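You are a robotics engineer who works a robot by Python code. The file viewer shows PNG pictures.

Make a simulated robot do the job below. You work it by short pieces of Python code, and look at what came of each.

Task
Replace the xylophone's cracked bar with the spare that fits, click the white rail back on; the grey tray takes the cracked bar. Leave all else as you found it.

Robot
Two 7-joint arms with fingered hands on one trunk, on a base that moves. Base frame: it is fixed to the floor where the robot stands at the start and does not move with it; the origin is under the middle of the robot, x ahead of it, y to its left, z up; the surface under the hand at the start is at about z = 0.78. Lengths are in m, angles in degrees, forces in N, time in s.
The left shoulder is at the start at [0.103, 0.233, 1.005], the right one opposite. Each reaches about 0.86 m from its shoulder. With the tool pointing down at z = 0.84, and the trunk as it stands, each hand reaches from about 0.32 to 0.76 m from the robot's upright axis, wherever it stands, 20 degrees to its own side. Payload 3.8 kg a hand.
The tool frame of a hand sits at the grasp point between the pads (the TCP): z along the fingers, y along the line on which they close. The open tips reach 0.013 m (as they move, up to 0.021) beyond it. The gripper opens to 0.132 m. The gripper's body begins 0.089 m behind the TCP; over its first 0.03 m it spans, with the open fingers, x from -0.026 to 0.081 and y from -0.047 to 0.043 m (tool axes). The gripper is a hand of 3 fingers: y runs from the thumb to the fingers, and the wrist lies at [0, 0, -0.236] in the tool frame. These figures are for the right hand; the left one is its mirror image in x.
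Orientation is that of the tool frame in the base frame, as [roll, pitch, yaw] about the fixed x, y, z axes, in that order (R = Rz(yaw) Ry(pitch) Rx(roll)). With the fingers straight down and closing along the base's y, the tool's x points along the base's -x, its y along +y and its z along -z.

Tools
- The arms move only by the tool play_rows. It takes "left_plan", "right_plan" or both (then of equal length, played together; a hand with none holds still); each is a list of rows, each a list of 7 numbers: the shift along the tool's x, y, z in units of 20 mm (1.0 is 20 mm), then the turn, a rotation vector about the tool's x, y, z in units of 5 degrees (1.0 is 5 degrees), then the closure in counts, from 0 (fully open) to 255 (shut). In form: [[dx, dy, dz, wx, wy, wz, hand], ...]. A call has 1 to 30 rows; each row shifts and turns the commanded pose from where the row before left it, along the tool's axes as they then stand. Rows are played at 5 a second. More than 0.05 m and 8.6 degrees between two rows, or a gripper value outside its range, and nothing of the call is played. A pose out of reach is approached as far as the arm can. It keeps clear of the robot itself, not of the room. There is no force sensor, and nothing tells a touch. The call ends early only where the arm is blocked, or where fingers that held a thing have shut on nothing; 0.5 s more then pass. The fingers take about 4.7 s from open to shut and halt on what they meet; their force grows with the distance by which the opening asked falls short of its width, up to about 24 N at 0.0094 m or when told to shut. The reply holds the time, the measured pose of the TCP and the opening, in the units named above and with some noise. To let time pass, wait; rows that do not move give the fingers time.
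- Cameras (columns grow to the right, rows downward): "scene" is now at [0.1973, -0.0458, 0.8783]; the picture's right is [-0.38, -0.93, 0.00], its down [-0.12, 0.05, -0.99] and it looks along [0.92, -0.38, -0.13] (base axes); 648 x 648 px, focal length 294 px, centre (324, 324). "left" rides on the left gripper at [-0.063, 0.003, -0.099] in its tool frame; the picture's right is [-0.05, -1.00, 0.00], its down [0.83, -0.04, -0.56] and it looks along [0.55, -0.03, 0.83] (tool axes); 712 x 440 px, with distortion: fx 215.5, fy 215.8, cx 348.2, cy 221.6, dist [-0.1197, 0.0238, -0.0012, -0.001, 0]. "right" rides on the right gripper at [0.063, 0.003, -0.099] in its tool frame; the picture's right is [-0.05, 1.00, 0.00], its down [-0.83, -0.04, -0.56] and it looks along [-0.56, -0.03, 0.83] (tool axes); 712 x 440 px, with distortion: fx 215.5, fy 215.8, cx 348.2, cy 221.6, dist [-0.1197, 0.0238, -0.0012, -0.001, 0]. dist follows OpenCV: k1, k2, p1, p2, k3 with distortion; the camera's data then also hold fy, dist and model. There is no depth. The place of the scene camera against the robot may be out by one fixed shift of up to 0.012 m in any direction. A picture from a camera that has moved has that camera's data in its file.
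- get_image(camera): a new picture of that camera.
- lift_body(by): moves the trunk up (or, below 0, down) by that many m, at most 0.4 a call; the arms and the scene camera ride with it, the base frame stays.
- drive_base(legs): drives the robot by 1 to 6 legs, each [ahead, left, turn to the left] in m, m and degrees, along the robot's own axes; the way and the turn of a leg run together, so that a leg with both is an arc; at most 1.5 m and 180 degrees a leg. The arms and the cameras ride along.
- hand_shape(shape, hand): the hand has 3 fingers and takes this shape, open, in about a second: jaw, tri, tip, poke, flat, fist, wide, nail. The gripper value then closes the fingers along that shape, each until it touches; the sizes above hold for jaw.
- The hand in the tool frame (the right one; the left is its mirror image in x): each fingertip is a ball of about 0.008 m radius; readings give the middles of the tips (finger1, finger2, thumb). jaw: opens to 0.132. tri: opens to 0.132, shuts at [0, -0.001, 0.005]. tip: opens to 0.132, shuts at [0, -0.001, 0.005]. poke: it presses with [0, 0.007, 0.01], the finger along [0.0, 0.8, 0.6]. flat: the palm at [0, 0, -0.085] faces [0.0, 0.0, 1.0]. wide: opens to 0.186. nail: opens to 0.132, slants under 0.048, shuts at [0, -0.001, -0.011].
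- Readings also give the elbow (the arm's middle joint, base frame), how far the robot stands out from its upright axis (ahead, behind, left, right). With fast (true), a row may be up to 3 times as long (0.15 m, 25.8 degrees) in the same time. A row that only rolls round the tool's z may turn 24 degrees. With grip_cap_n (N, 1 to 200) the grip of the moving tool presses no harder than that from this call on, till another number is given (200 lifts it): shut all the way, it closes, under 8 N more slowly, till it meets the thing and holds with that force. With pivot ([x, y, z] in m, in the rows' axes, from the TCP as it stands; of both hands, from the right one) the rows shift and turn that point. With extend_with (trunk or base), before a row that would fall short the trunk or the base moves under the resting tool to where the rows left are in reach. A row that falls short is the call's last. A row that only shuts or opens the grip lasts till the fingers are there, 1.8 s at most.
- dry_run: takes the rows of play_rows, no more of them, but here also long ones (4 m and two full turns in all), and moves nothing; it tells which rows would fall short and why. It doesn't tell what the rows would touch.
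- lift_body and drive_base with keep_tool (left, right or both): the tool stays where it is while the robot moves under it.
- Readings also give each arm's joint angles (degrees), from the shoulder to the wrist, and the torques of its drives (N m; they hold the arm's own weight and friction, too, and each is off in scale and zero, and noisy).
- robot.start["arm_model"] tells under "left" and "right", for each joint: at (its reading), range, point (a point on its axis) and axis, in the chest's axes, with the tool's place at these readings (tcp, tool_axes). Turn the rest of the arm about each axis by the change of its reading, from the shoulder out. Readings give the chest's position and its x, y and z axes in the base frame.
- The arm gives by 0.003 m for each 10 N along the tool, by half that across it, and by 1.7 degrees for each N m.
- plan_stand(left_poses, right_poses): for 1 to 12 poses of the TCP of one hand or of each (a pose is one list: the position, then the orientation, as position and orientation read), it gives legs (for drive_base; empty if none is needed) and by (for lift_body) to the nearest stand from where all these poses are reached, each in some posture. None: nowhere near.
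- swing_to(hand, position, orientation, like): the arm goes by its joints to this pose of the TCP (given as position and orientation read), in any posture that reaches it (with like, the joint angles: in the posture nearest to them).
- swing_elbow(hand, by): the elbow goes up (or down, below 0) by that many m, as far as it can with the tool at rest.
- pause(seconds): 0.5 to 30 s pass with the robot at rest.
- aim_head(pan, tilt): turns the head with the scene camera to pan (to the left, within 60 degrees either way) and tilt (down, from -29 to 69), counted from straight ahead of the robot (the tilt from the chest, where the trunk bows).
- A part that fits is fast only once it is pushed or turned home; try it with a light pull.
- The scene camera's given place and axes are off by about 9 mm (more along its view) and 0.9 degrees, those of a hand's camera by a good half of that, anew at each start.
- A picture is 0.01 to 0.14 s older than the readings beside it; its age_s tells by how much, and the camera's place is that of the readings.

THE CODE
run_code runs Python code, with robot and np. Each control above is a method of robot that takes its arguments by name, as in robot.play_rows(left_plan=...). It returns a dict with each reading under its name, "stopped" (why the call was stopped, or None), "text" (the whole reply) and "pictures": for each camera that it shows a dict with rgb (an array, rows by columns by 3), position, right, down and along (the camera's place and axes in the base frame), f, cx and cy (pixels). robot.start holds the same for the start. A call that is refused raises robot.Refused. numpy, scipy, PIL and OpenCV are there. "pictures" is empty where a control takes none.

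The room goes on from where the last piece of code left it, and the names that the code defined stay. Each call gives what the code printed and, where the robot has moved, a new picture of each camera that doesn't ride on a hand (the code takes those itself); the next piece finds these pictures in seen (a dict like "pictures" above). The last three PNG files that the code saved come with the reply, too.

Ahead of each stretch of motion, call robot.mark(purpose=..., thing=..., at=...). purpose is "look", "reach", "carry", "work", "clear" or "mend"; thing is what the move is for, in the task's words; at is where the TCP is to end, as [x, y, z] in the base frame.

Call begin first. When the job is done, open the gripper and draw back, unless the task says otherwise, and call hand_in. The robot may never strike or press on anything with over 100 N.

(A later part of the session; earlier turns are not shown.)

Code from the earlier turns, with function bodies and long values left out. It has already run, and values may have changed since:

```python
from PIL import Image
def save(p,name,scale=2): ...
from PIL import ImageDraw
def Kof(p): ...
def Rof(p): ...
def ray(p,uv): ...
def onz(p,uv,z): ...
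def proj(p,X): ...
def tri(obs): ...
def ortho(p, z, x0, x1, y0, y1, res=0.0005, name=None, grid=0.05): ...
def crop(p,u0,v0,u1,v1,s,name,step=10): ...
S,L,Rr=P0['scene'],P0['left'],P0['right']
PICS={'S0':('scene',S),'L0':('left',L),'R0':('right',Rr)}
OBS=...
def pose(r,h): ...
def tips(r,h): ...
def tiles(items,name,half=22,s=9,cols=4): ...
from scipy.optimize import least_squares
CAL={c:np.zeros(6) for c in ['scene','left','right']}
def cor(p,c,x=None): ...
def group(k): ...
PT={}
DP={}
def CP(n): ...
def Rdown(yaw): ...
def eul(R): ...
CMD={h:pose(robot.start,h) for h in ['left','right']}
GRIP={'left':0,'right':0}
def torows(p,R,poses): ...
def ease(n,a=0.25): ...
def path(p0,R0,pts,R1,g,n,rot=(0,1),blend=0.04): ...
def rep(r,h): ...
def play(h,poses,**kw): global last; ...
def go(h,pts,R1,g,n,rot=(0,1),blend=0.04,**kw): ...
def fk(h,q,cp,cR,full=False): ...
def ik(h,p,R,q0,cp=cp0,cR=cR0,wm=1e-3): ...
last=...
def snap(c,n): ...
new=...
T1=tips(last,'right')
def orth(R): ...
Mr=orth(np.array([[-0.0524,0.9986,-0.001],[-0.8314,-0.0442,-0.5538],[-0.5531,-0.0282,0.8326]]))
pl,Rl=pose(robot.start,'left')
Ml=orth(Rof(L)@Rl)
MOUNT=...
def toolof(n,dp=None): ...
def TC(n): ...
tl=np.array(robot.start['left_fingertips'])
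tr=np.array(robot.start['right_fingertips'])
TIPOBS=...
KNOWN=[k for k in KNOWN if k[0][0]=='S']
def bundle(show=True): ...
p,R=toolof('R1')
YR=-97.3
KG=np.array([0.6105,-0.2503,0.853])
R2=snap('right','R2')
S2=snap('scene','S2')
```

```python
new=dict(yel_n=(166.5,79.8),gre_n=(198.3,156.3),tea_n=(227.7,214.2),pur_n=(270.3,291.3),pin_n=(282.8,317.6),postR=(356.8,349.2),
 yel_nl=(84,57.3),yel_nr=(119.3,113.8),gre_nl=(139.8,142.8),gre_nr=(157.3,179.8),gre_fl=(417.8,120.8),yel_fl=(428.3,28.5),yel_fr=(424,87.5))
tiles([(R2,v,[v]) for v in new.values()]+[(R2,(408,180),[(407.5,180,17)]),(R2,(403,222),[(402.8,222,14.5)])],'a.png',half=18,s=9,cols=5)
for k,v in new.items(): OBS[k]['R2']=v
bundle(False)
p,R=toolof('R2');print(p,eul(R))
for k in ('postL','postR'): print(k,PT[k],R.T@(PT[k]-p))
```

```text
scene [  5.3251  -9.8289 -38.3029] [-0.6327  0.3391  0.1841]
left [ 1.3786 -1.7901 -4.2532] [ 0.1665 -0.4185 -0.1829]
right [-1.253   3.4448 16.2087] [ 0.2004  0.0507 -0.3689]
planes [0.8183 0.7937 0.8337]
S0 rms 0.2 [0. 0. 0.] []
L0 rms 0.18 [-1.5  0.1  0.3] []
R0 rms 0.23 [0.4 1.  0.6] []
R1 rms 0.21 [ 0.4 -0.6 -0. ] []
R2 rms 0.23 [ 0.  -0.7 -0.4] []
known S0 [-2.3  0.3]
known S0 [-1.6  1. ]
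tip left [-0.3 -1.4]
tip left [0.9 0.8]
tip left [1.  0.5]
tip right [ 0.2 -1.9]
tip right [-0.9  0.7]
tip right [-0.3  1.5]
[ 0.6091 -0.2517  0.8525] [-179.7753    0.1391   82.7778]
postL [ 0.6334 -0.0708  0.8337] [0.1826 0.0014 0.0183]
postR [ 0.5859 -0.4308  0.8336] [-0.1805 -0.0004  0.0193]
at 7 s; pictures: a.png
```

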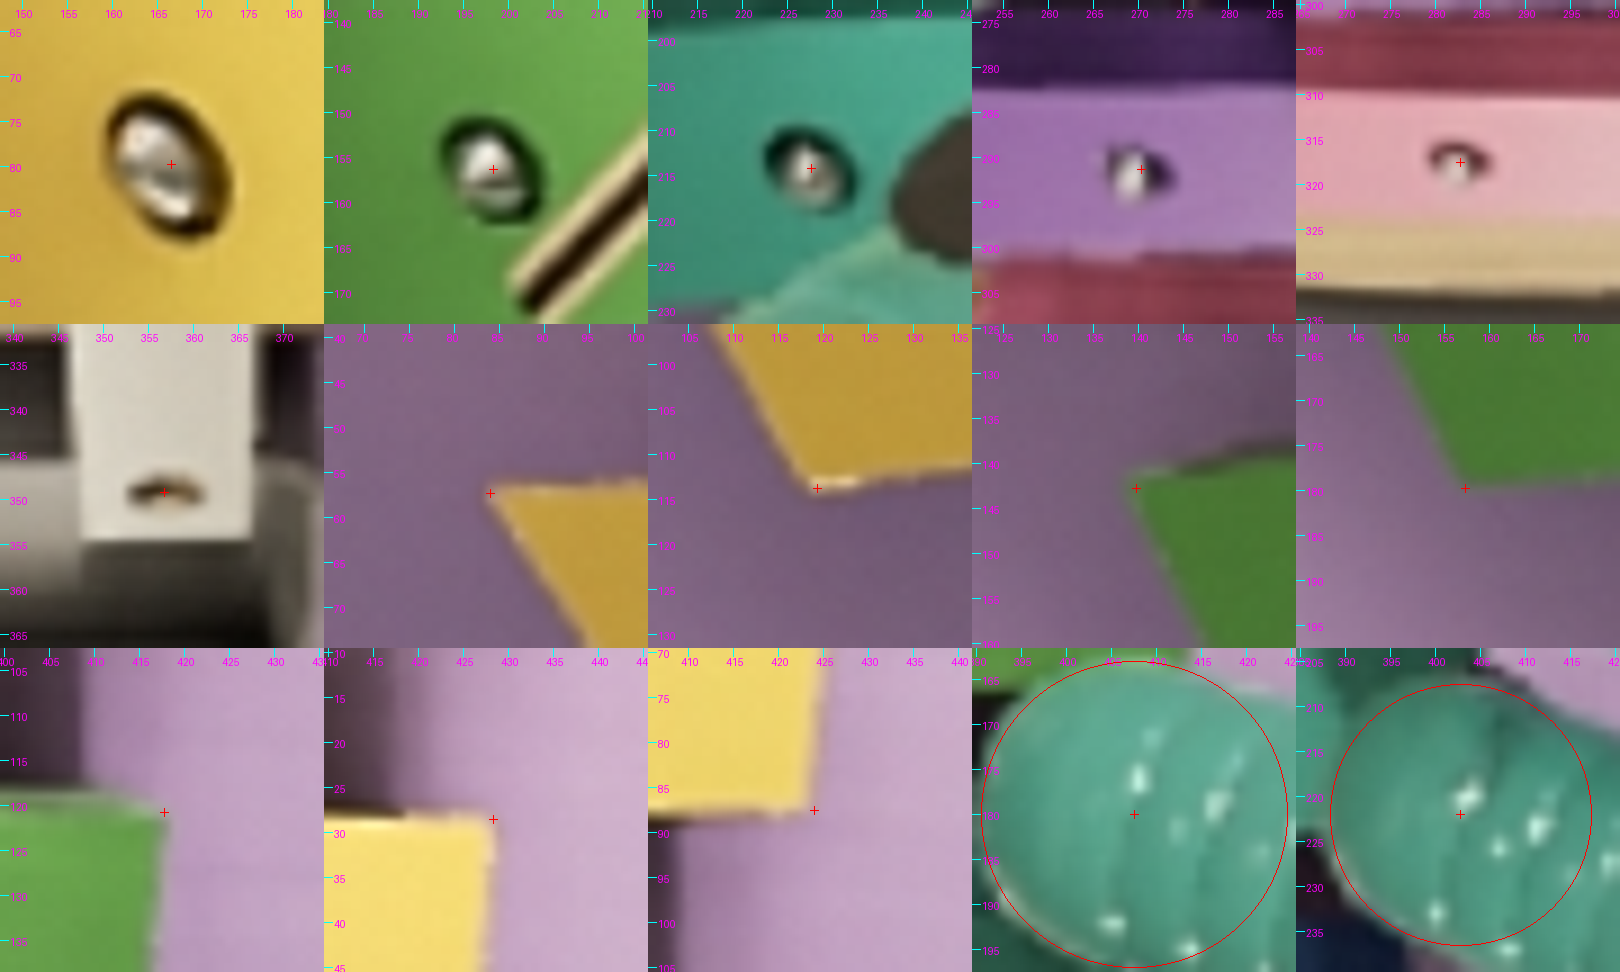

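```python
YR=-97.5;KG=np.array([0.6116,-0.2495,0.8495])
ps=path(*CMD['right'],[KG],Rdown(YR),255,3)
play('right',ps+[ps[-1]]*4)
R3=snap('right','R3');S3=snap('scene','S3');L3=snap('left','L3')
save(R3,'a.png');crop(S3,200,280,500,390,5,'b.png');save(L3,'c.png',1.5)
print(toolof('R3')[0],eul(toolof('R3')[1]))
```

```text
t 9.0 stopped None | right [0.6114, -0.2502, 0.8495] [180.0, 0.1, 82.3] w 0.0113 
 tips [[0.0115, 0.0134, 0.0045], [-0.0122, 0.0122, 0.0054], [0.0001, -0.0142, 0.0044]] 
 q [129.7, 68.2, -89.2, 79.1, 105.1, -89.0, 46.0] tau [15.2, 1.96, 6.6, -1.77, 0.17, -0.11, -0.33] 
 elbow [0.3595, -0.4122, 1.0806] chest [0.0567, 0.0004, 0.9967] base [0.0003, -0.0038, 0.1]
 cmd [ 0.6116 -0.2495  0.8495] [180.    0.   82.5]
[ 0.611  -0.2503  0.8495] [-179.8177    0.1178   82.4551]
at 9 s; pictures: scene, a.png, b.png, c.png
```

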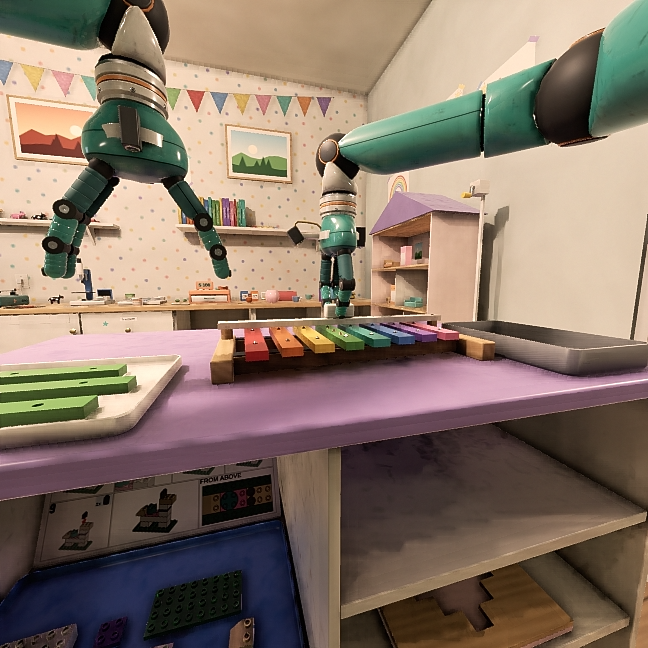

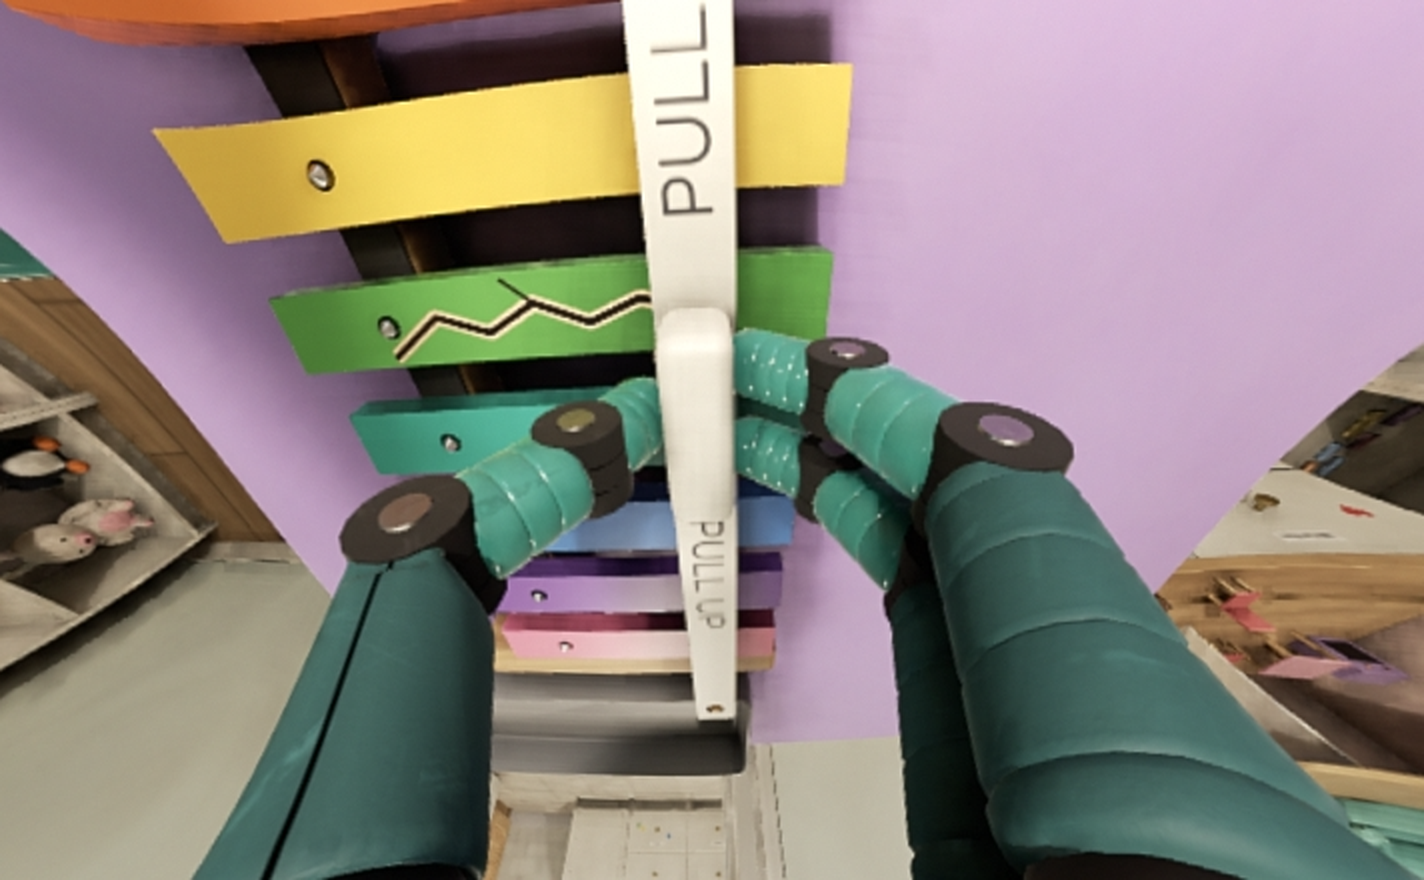

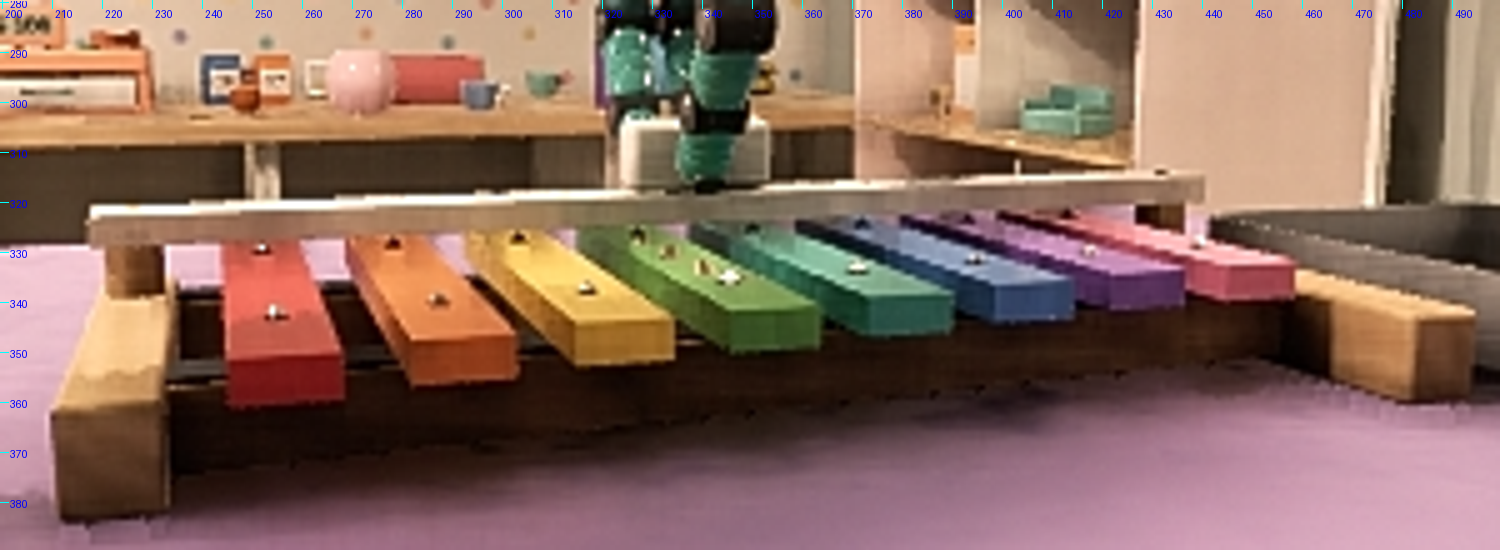

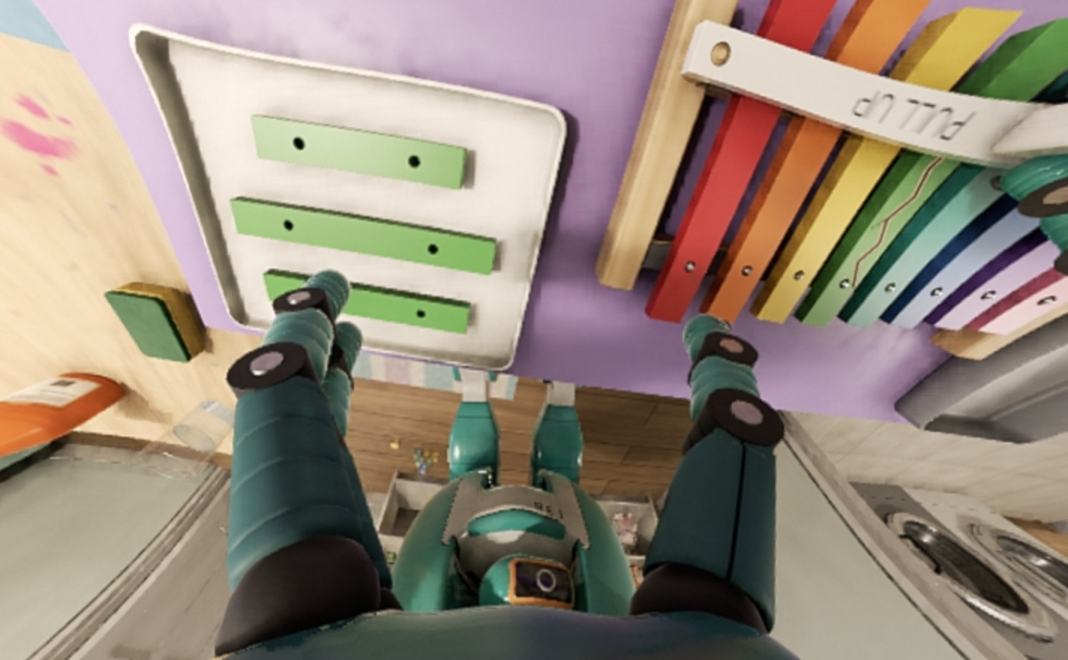

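```python
robot.mark(purpose="work",thing="white rail",at=(KG+[0,0,0.014]).tolist())
go('right',[KG+[0,0,0.014]],None,255,7)
R4=snap('right','R4');S4=snap('scene','S4');L4=snap('left','L4')
save(R4,'a.png');crop(S4,200,280,500,390,5,'b.png');save(L4,'c.png',1.5)
```

```text
t 10.5 stopped None | right [0.6125, -0.2503, 0.8642] [179.9, 0.0, 82.3] w 0.0113 
 tips [[0.0117, 0.0125, 0.005], [-0.0122, 0.0122, 0.0054], [0.0001, -0.0142, 0.0044]] 
 q [130.8, 68.1, -88.4, 78.1, 105.5, -90.8, 45.6] tau [15.26, 1.04, 6.64, -2.5, 0.19, -0.09, -0.41] 
 elbow [0.3618, -0.4123, 1.0877] chest [0.0566, 0.0004, 0.9967] base [0.0003, -0.0038, 0.1]
 cmd [ 0.6116 -0.2495  0.8635] [180.    0.   82.5]
at 11 s; pictures: scene, a.png, b.png, c.png
```

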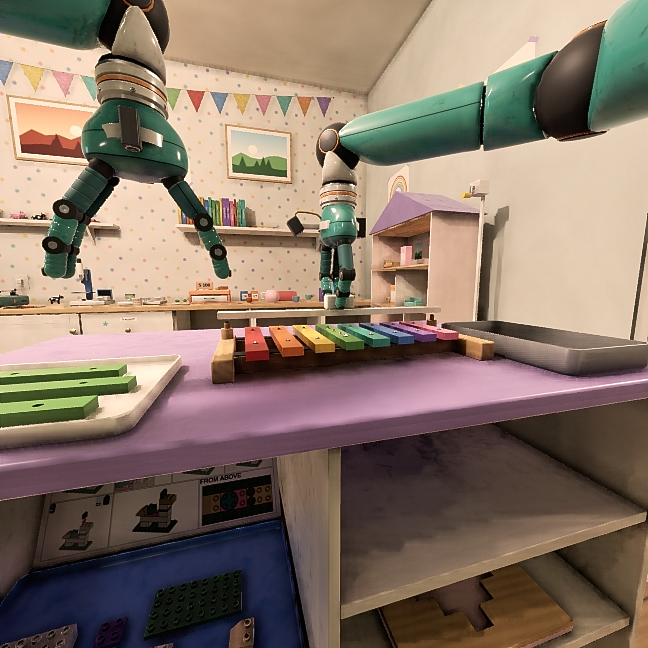

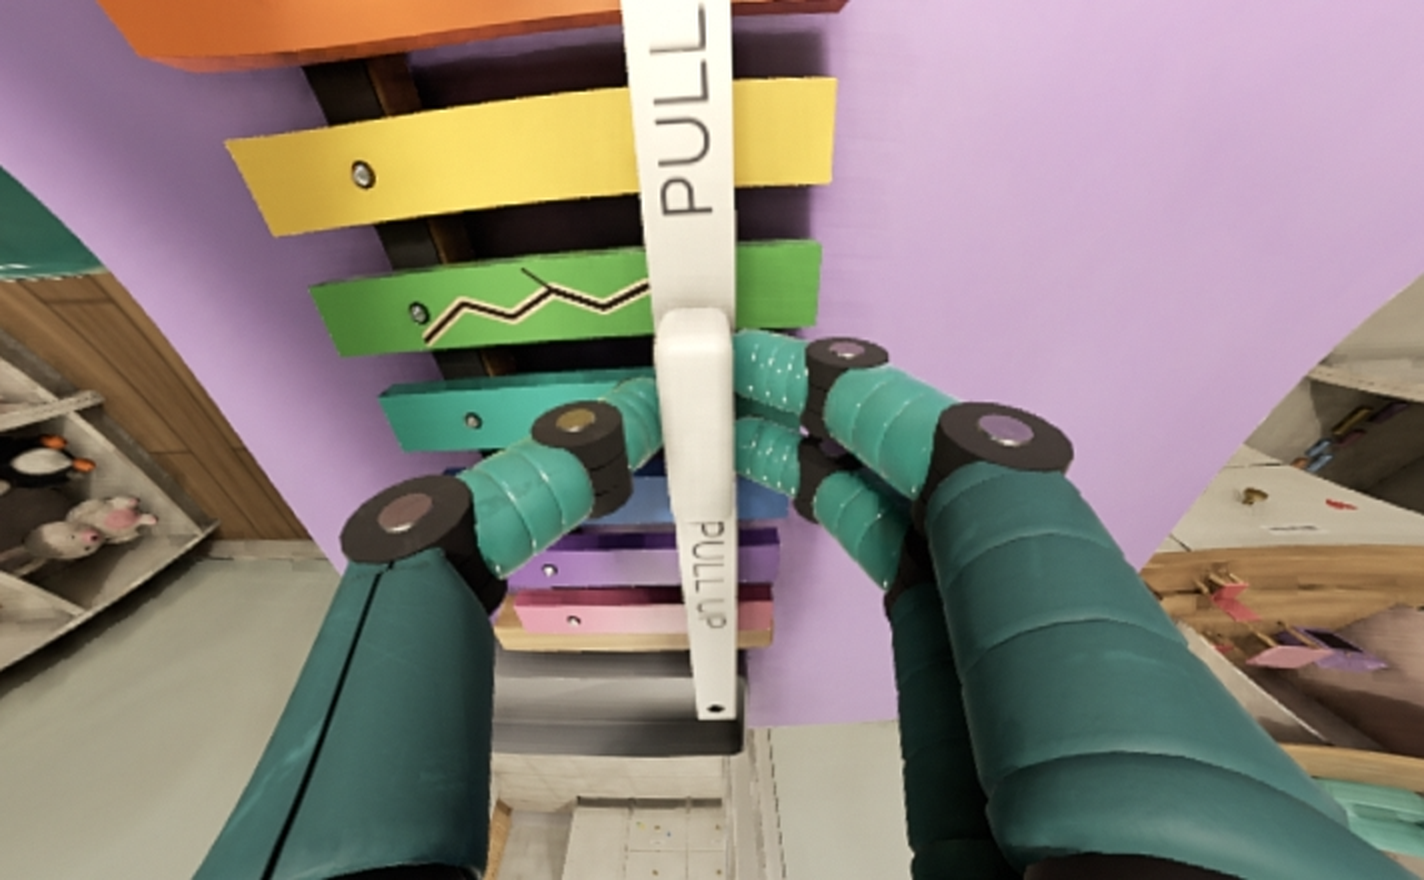

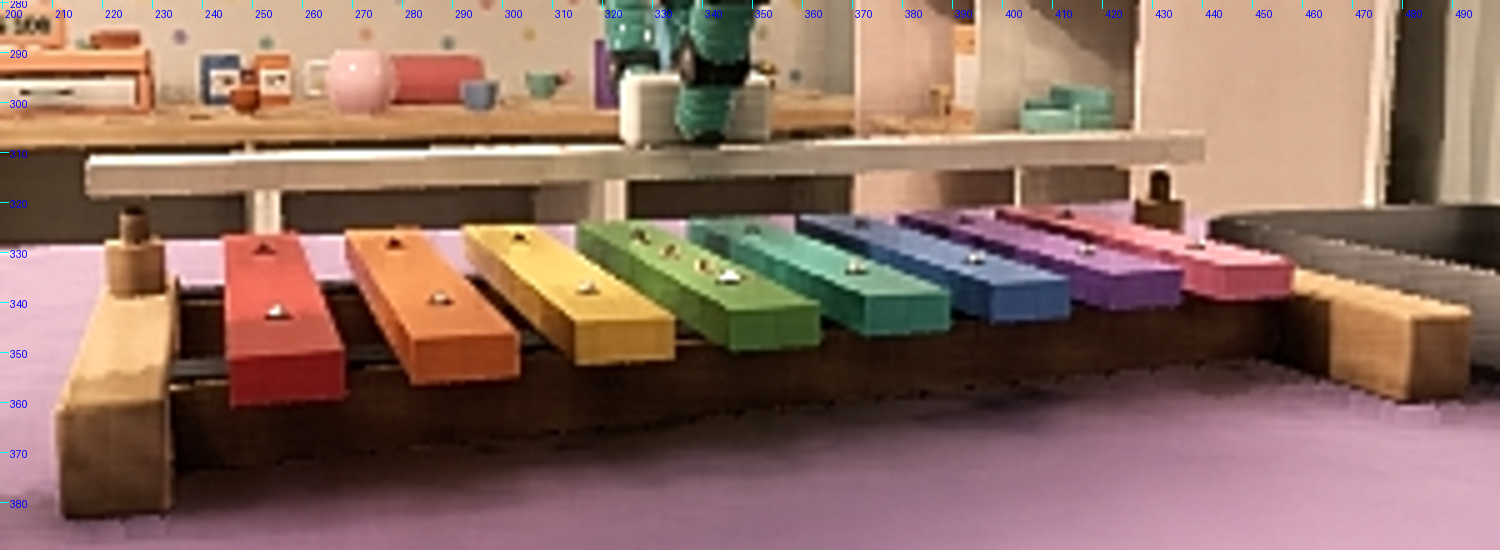

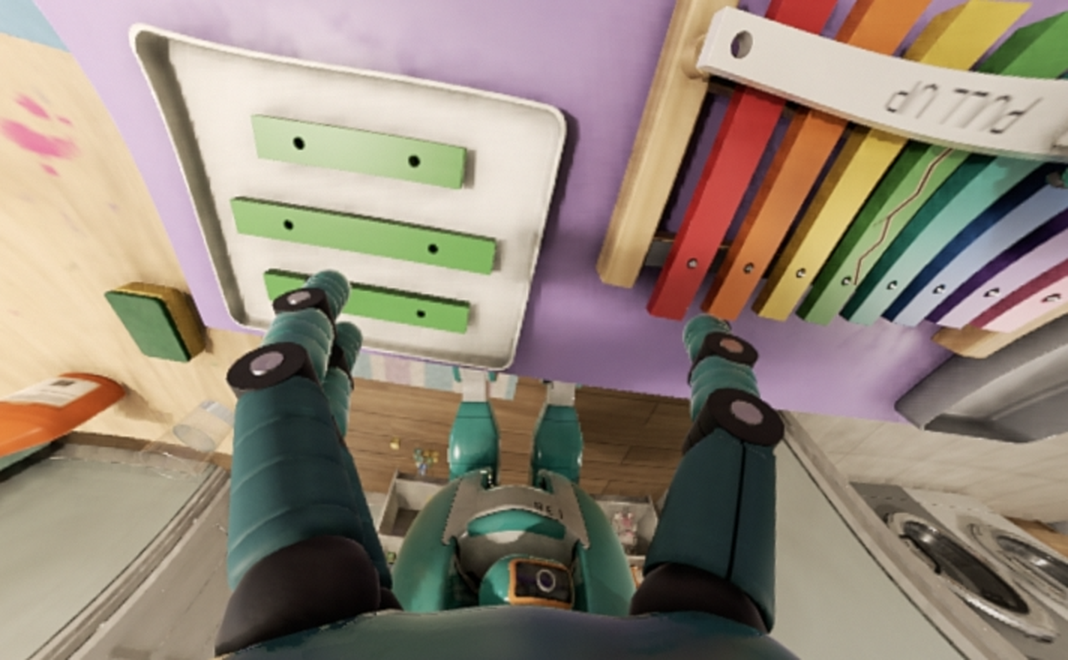

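```python
def zat(p,uv,xy):
    v=ray(p,uv);o=p['position'];t=np.linalg.norm(np.array(xy)-o[:2])/np.linalg.norm(v[:2]);return o+v*t
Sc,Lc,Rc=CP('S0'),CP('L0'),CP('R0')
X,e=tri([(Sc,np.array((232.8,360.5))),(Lc,np.array((421,192.5)))]);print('frame top',X,'bottom',zat(Sc,(233.3,382.8),X[:2]))
X,e=tri([(Sc,np.array((494.5,343))),(Rc,np.array((305.5,191.3)))]);print('frame top',X,'bottom',zat(Sc,(493.5,359),X[:2]))
X,e=tri([(Sc,np.array((217.5,323.7))),(Lc,np.array((457.5,47)))]);print('rail top',X,'bottom',zat(Sc,(217.5,329.2),X[:2]))
PK=np.array([0.42,-0.217,0.8075])
ps=path(*CMD['right'],[[0.6116,-0.2495,0.878],[PK[0],PK[1],0.878],PK+[0,0,0.008]],Rdown(YR),255,16,blend=0.03)
ps+=path(*ps[-1][:2],[PK],Rdown(YR),255,4)
print(robot.dry_run(right_plan=torows(*CMD['right'],ps))['text'])
im=ortho(Rc,0.781,0.3,0.55,-0.5,0.05,0.0005,'a.png')
I=Image.open('a.png');D=ImageDraw.Draw(I);R=Rdown(YR)
c=[PK+R[:,0]*a*.196+R[:,1]*b*.011 for a,b in((1,1),(1,-1),(-1,-1),(-1,1))]
D.polygon([((0.05-q[1])/.0005,(0.55-q[0])/.0005) for q in c],outline=(255,0,0));I.save('a.png')
```

```text
frame top [ 0.4988 -0.0658  0.8053] bottom [ 0.4989 -0.0656  0.7794]
frame top [ 0.4529 -0.4263  0.8046] bottom [ 0.4524 -0.4266  0.7807]
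rail top [ 0.6251 -0.0578  0.8314] bottom [ 0.6251 -0.0574  0.8231]
every row is in reach
right fingertips at the last pose, as now bent (base frame): [[0.434, -0.207, 0.802], [0.432, -0.231, 0.802], [0.407, -0.215, 0.803]]
at 11 s; pictures: scene, a.png
```

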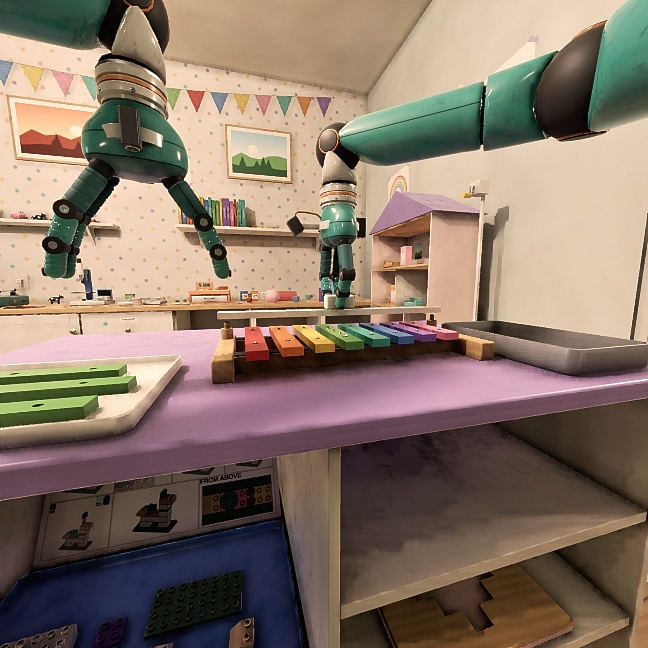

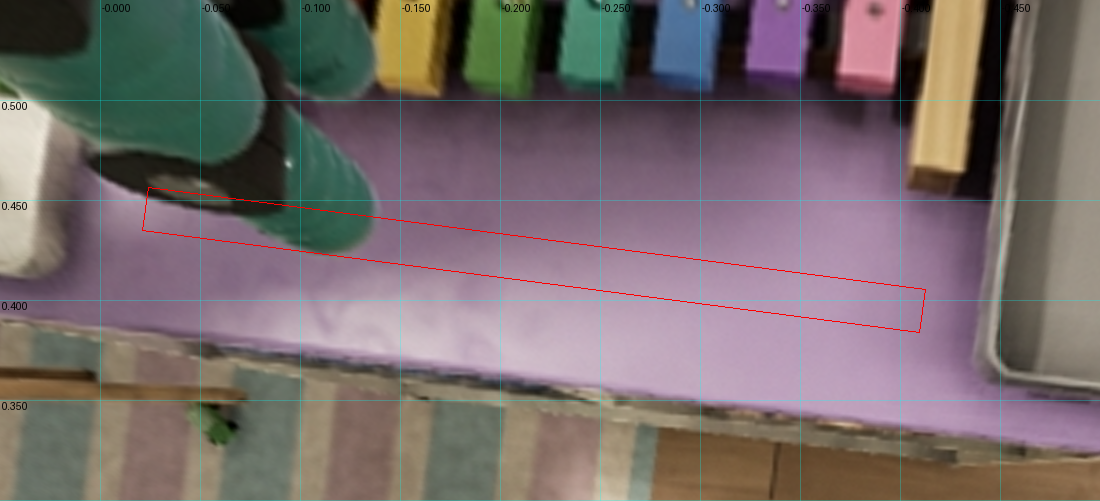

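```python
PK=np.array([0.42,-0.217,0.8065])
robot.mark(purpose="carry",thing="white rail",at=PK.tolist())
ps=path(*CMD['right'],[[0.6116,-0.2495,0.878],[PK[0],PK[1],0.878],PK+[0,0,0.006]],Rdown(YR),255,16,blend=0.035)
ps+=path(*ps[-1][:2],[PK],Rdown(YR),255,3)
play('right',ps)
R5=snap('right','R5');S5=snap('scene','S5');L5=snap('left','L5')
save(R5,'a.png');crop(S5,150,280,600,430,3,'b.png');save(L5,'c.png',2)
```

```text
t 14.8 stopped None | right [0.4199, -0.2163, 0.8069] [180.0, 0.0, 82.3] w 0.0105 
 tips [[0.012, 0.0119, 0.0061], [-0.0122, 0.0122, 0.0054], [0.0001, -0.0142, 0.0044]] 
 q [127.8, 85.9, -88.4, 129.3, 101.4, -80.5, 77.5] tau [10.08, 0.95, 5.83, -1.91, 0.07, 0.01, -0.35] 
 elbow [0.292, -0.4829, 1.0824] chest [0.0564, 0.0004, 0.9972] base [0.0003, -0.0038, 0.1]
 cmd [ 0.42   -0.217   0.8065] [180.    0.   82.5]
at 15 s; pictures: scene, a.png, b.png, c.png
```

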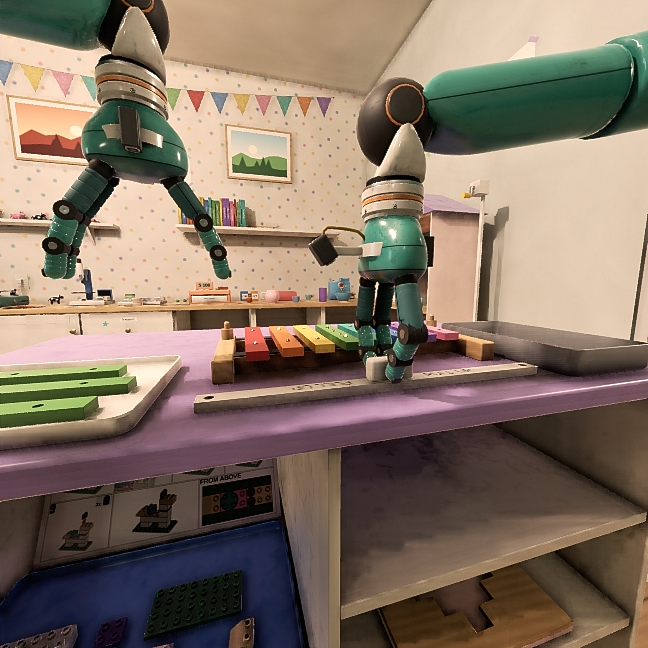

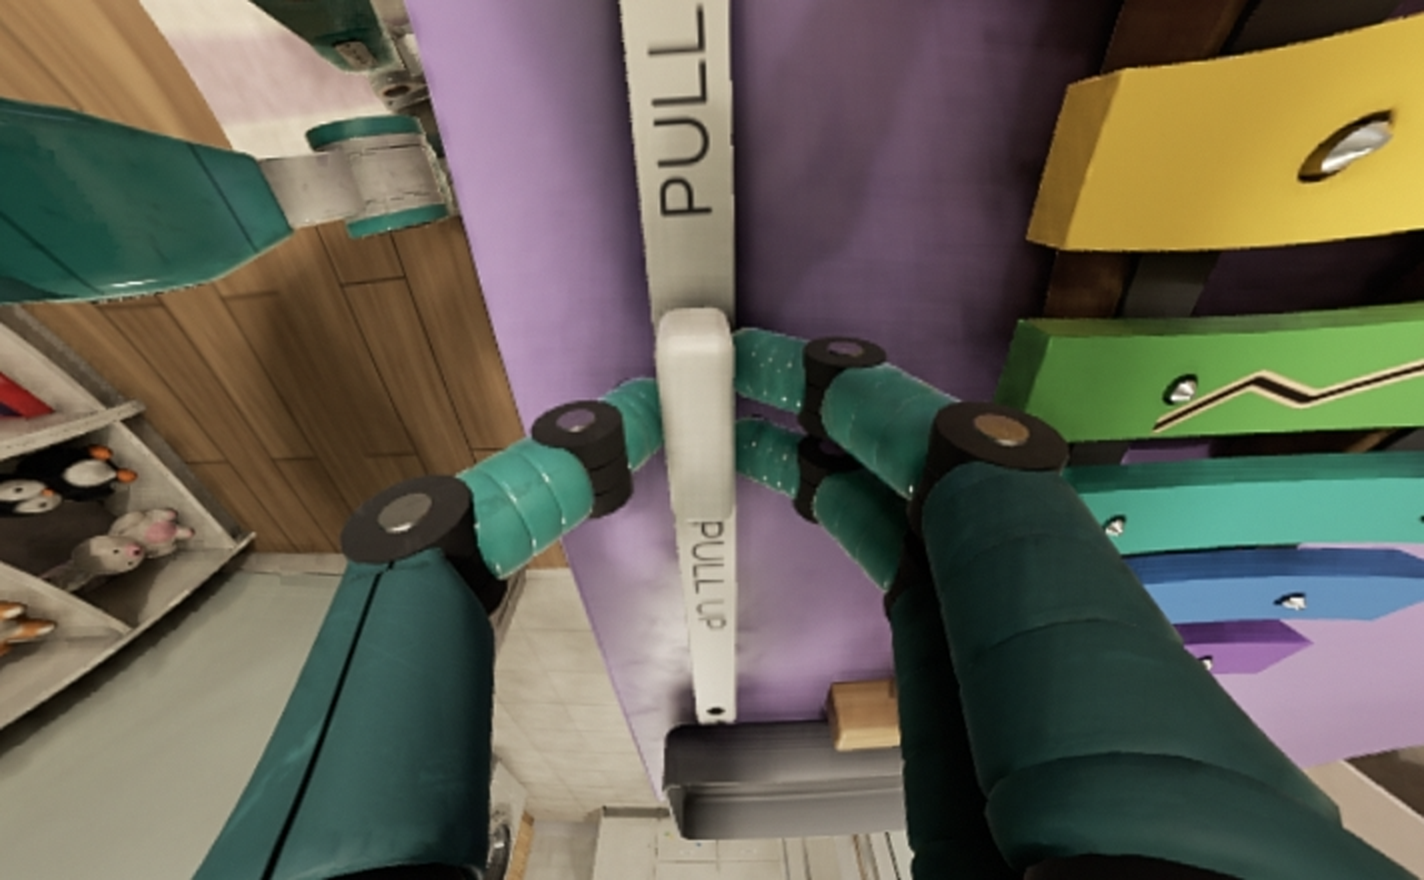

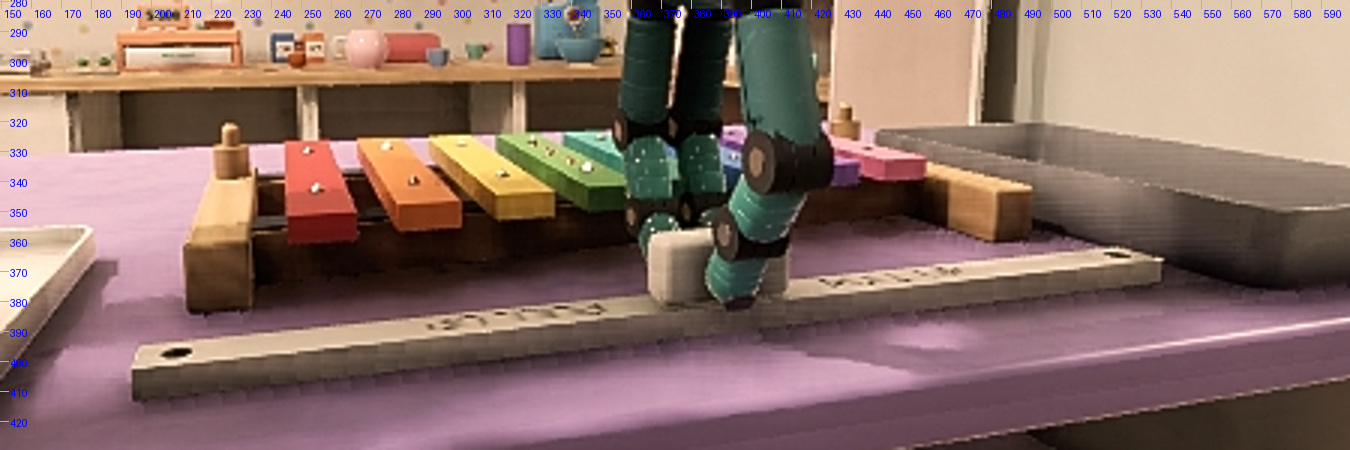

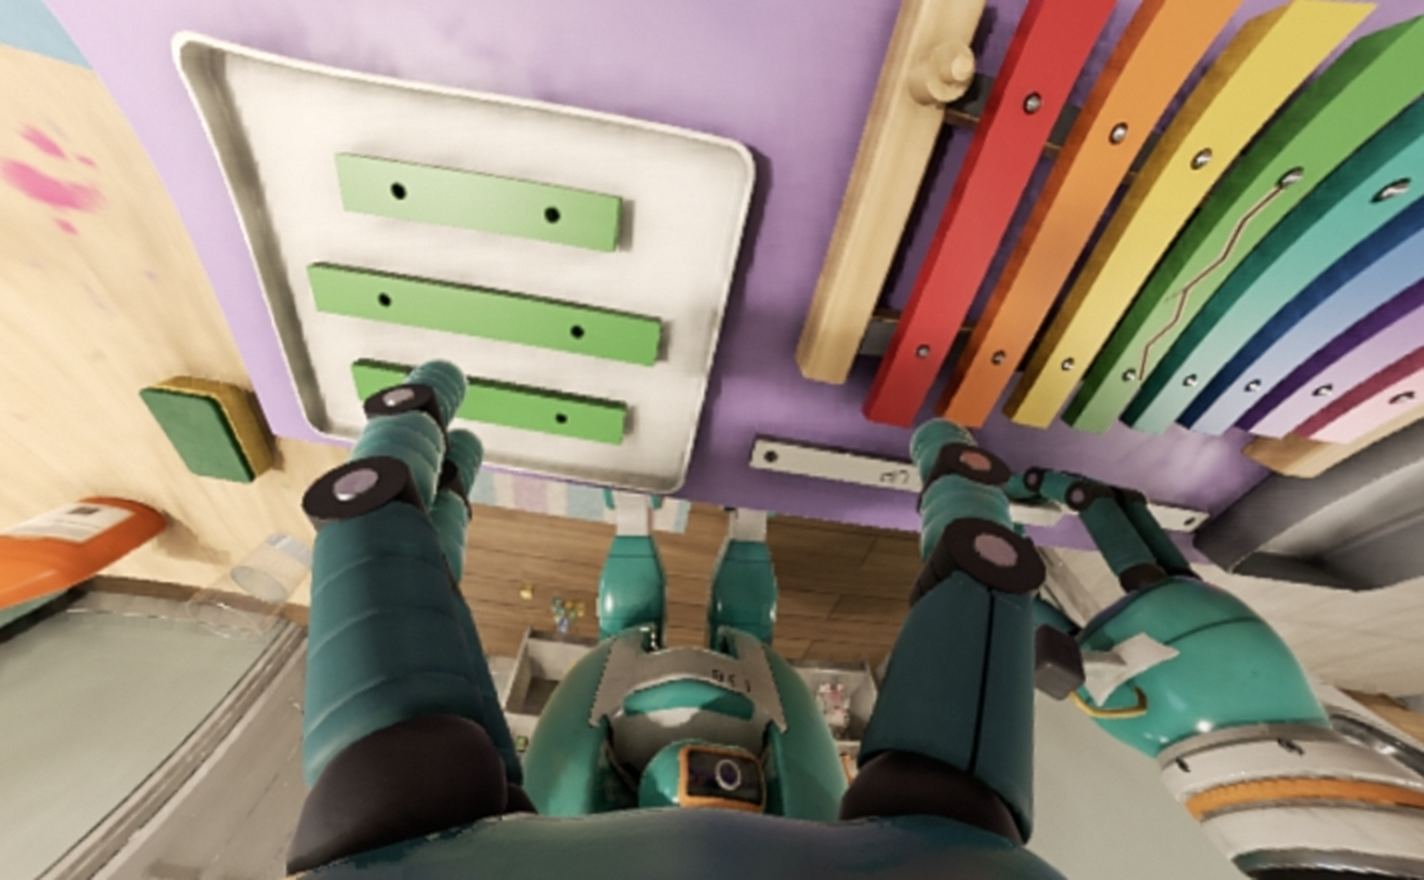

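```python
robot.mark(purpose="clear",thing="white rail",at=(PK+[0,0,0.05]).tolist())
p,R=CMD['right']
HB=np.array([0.5705,-0.2255,0.865])
play('right',[(p,R,185)])
robot.mark(purpose="reach",thing="cracked bar",at=[0.5705,-0.2255,0.805])
go('right',[[PK[0],PK[1],0.865],HB],Rdown(-97.3),lambda s:150 if s<0.15 else 0,16,blend=0.035)
last=robot.hand_shape(shape='wide',hand='right');rep(last,'right');GRIP['right']=0
R6=snap('right','R6');S6=snap('scene','S6');L6=snap('left','L6')
save(R6,'a.png');crop(S6,250,200,450,400,5,'b.png');crop(L6,430,0,712,300,4,'c.png')
```

```text
t 16.0 stopped None | right [0.4199, -0.2162, 0.8069] [180.0, 0.1, 82.3] w 0.0359 
 tips [[0.0128, 0.0258, 0.0051], [-0.0118, 0.0255, 0.0053], [-0.0003, -0.0272, 0.0036]] 
 q [127.8, 85.9, -88.4, 129.3, 101.4, -80.6, 77.5] tau [10.29, 0.16, 5.87, -1.96, 0.09, 0.0, -0.36] 
 elbow [0.2924, -0.4799, 1.0869] chest [0.0564, 0.0004, 0.9972] base [0.0003, -0.0038, 0.1]
 cmd [ 0.42   -0.217   0.8065] [180.    0.   82.5]
t 19.6 stopped None | right [0.572, -0.2259, 0.8634] [-179.8, 0.2, 82.7] w 0.132 
 tips [[0.0115, 0.0745, 0.0053], [-0.0117, 0.0737, 0.0059], [0.0005, -0.0761, 0.0041]] 
 q [131.5, 71.2, -87.4, 90.3, 106.0, -90.0, 54.3] tau [13.74, 0.87, 6.71, -2.36, 0.15, -0.07, -0.39] 
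 elbow [0.3498, -0.4248, 1.0921] chest [0.0565, 0.0004, 0.9968] base [0.0003, -0.0038, 0.1]
 cmd [ 0.5705 -0.2255  0.865 ] [180.    0.   82.7]
t 20.5 stopped None | right [0.5718, -0.2258, 0.8634] [-179.8, 0.1, 82.9] w 0.1851 
 tips [[0.012, 0.1022, -0.0124], [-0.0117, 0.1003, -0.0114], [-0.0008, -0.1022, -0.0148]] 
 q [131.5, 71.2, -87.4, 90.4, 106.0, -90.0, 54.3] tau [14.4, 1.59, 6.72, -2.13, 0.1, -0.01, -0.39] 
 elbow [0.3501, -0.4229, 1.0924] chest [0.0565, 0.0004, 0.9968] base [0.0003, -0.0038, 0.1]
at 20 s; pictures: scene, a.png, b.png, c.png
```

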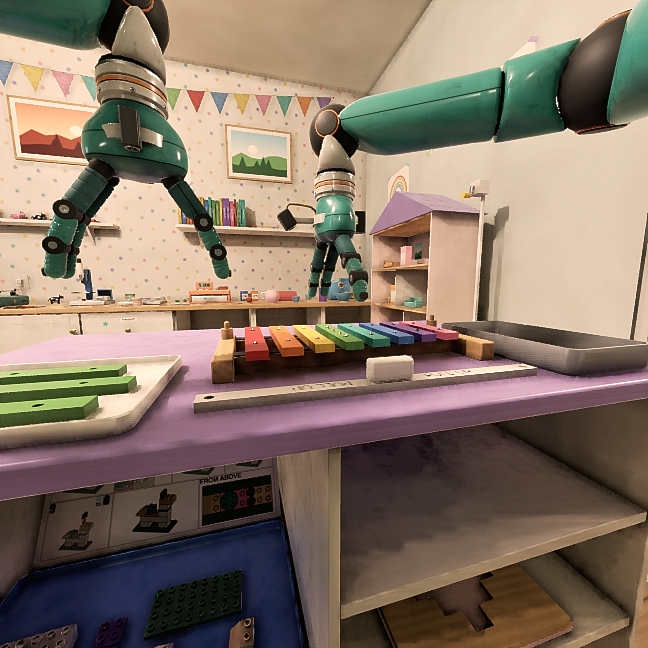

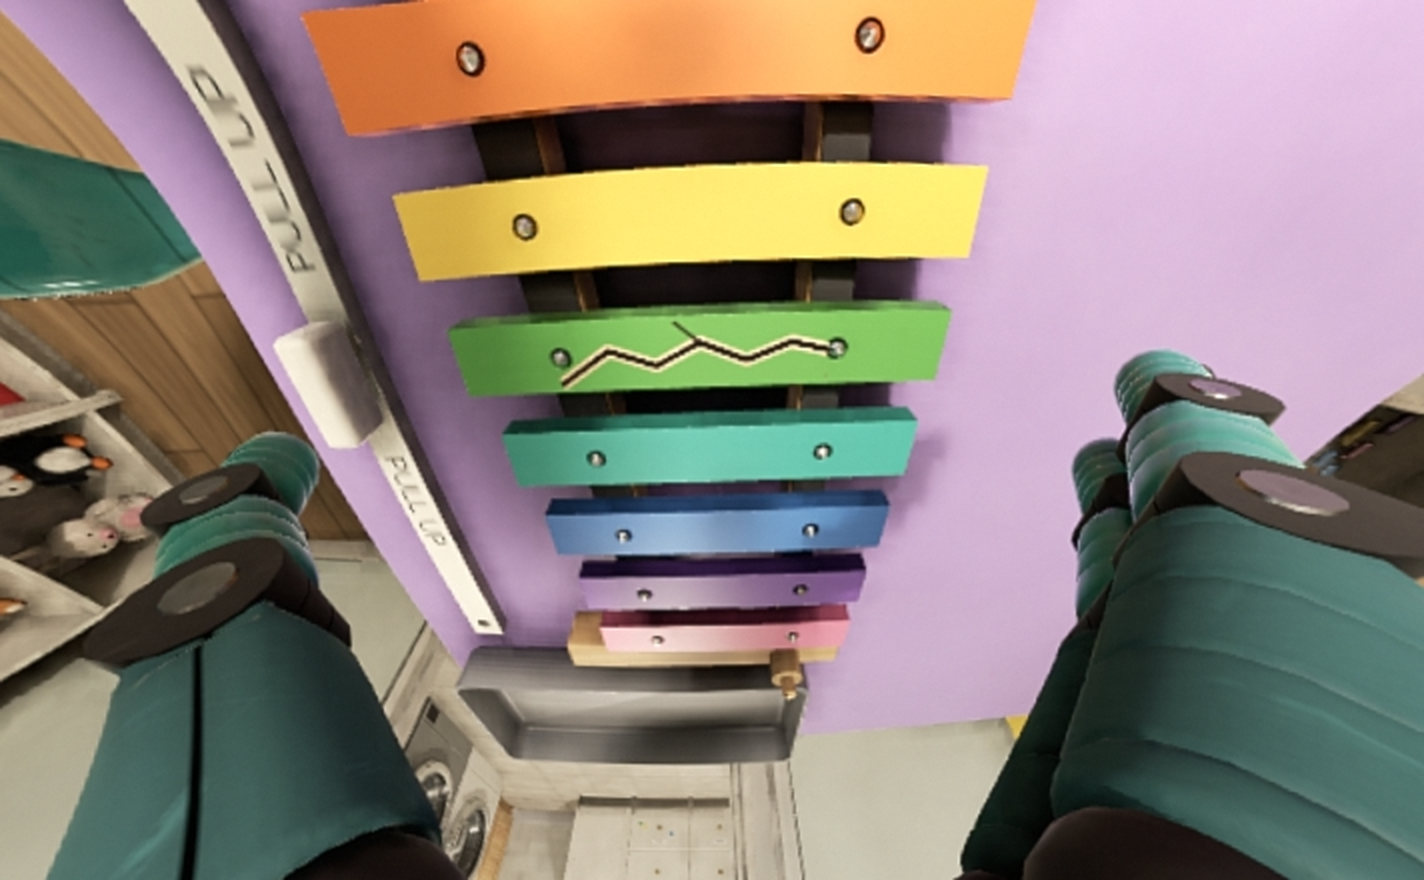

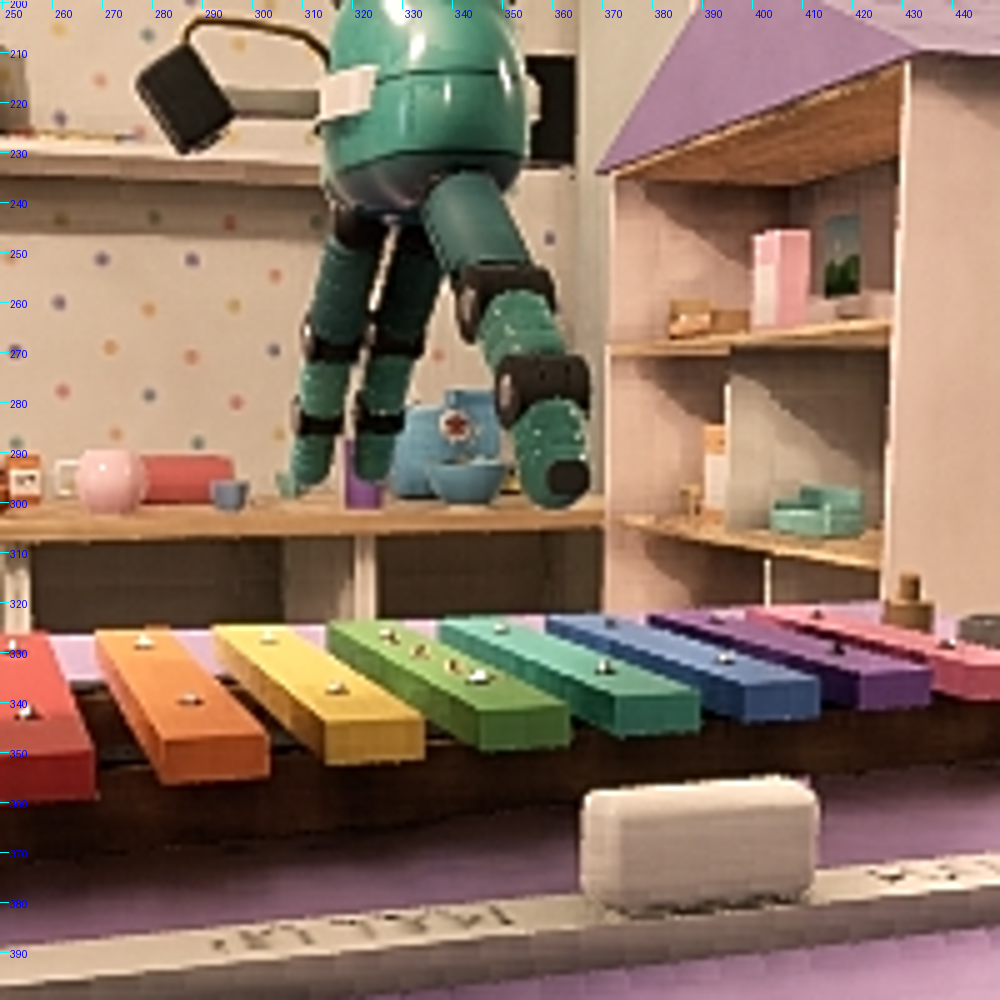

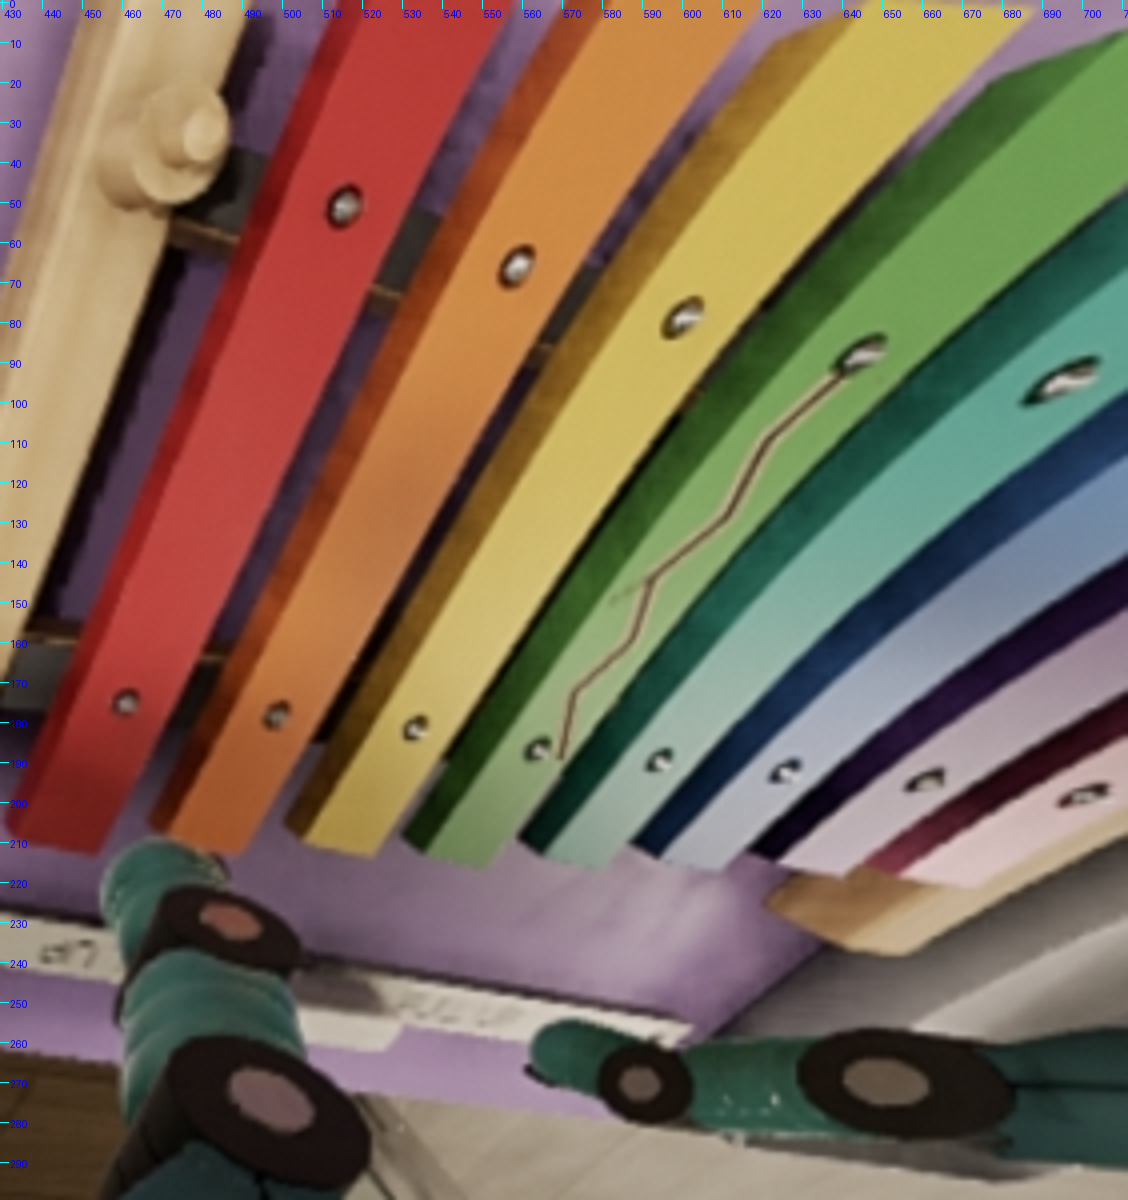

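```python
newR=dict(ora_n2=(235,29.2),ora_f2=(434.8,17.2),yel_n2=(262.2,112.8),yel_f2=(425.6,105.6),gre_n2=(279.9,178),gre_f2=(418.3,173.4),tea_n2=(298,228.5),tea_f2=(411.2,225),blu_n2=(311.4,267),blu_f2=(405.2,264.2),pur_n2=(321.8,296.6),pur_f2=(400,294.2),pin_n2=(328.3,319),pin_f2=(396.2,317.3),
gre_nl2=(224.3,163.7),gre_nr2=(234,197.6),gre_fl2=(475,154.3),gre_fr2=(467,189.3),pegR=(394.8,347))
newL=dict(red_n2=(461.2,175.2),red_f2=(515.8,51),ora_n2=(498.9,178.3),ora_f2=(558.8,66),yel_n2=(533.4,181.4),yel_f2=(600.2,78.8),gre_n2=(564,186.8),gre_f2=(644.6,88.2),tea_n2=(594.3,189.6),tea_f2=(694.5,94.8),blu_n2=(625.6,192.2),pur_n2=(660.5,194.7),pin_n2=(699.5,198.3),gre_nl2=(535.7,212.8),gre_nr2=(551.5,216.4),pegL=(480.8,33.3))
tiles([(R6,v,[v]) for v in newR.values()],'a.png',half=12,s=12,cols=5)
tiles([(L6,v,[v]) for v in newL.values()]+[(S6,(226,324),[(226,321.3)]),(S6,(431,317),[(431.3,314)])],'b.png',half=12,s=12,cols=5)
```

```text
at 20 s; pictures: a.png, b.png
```

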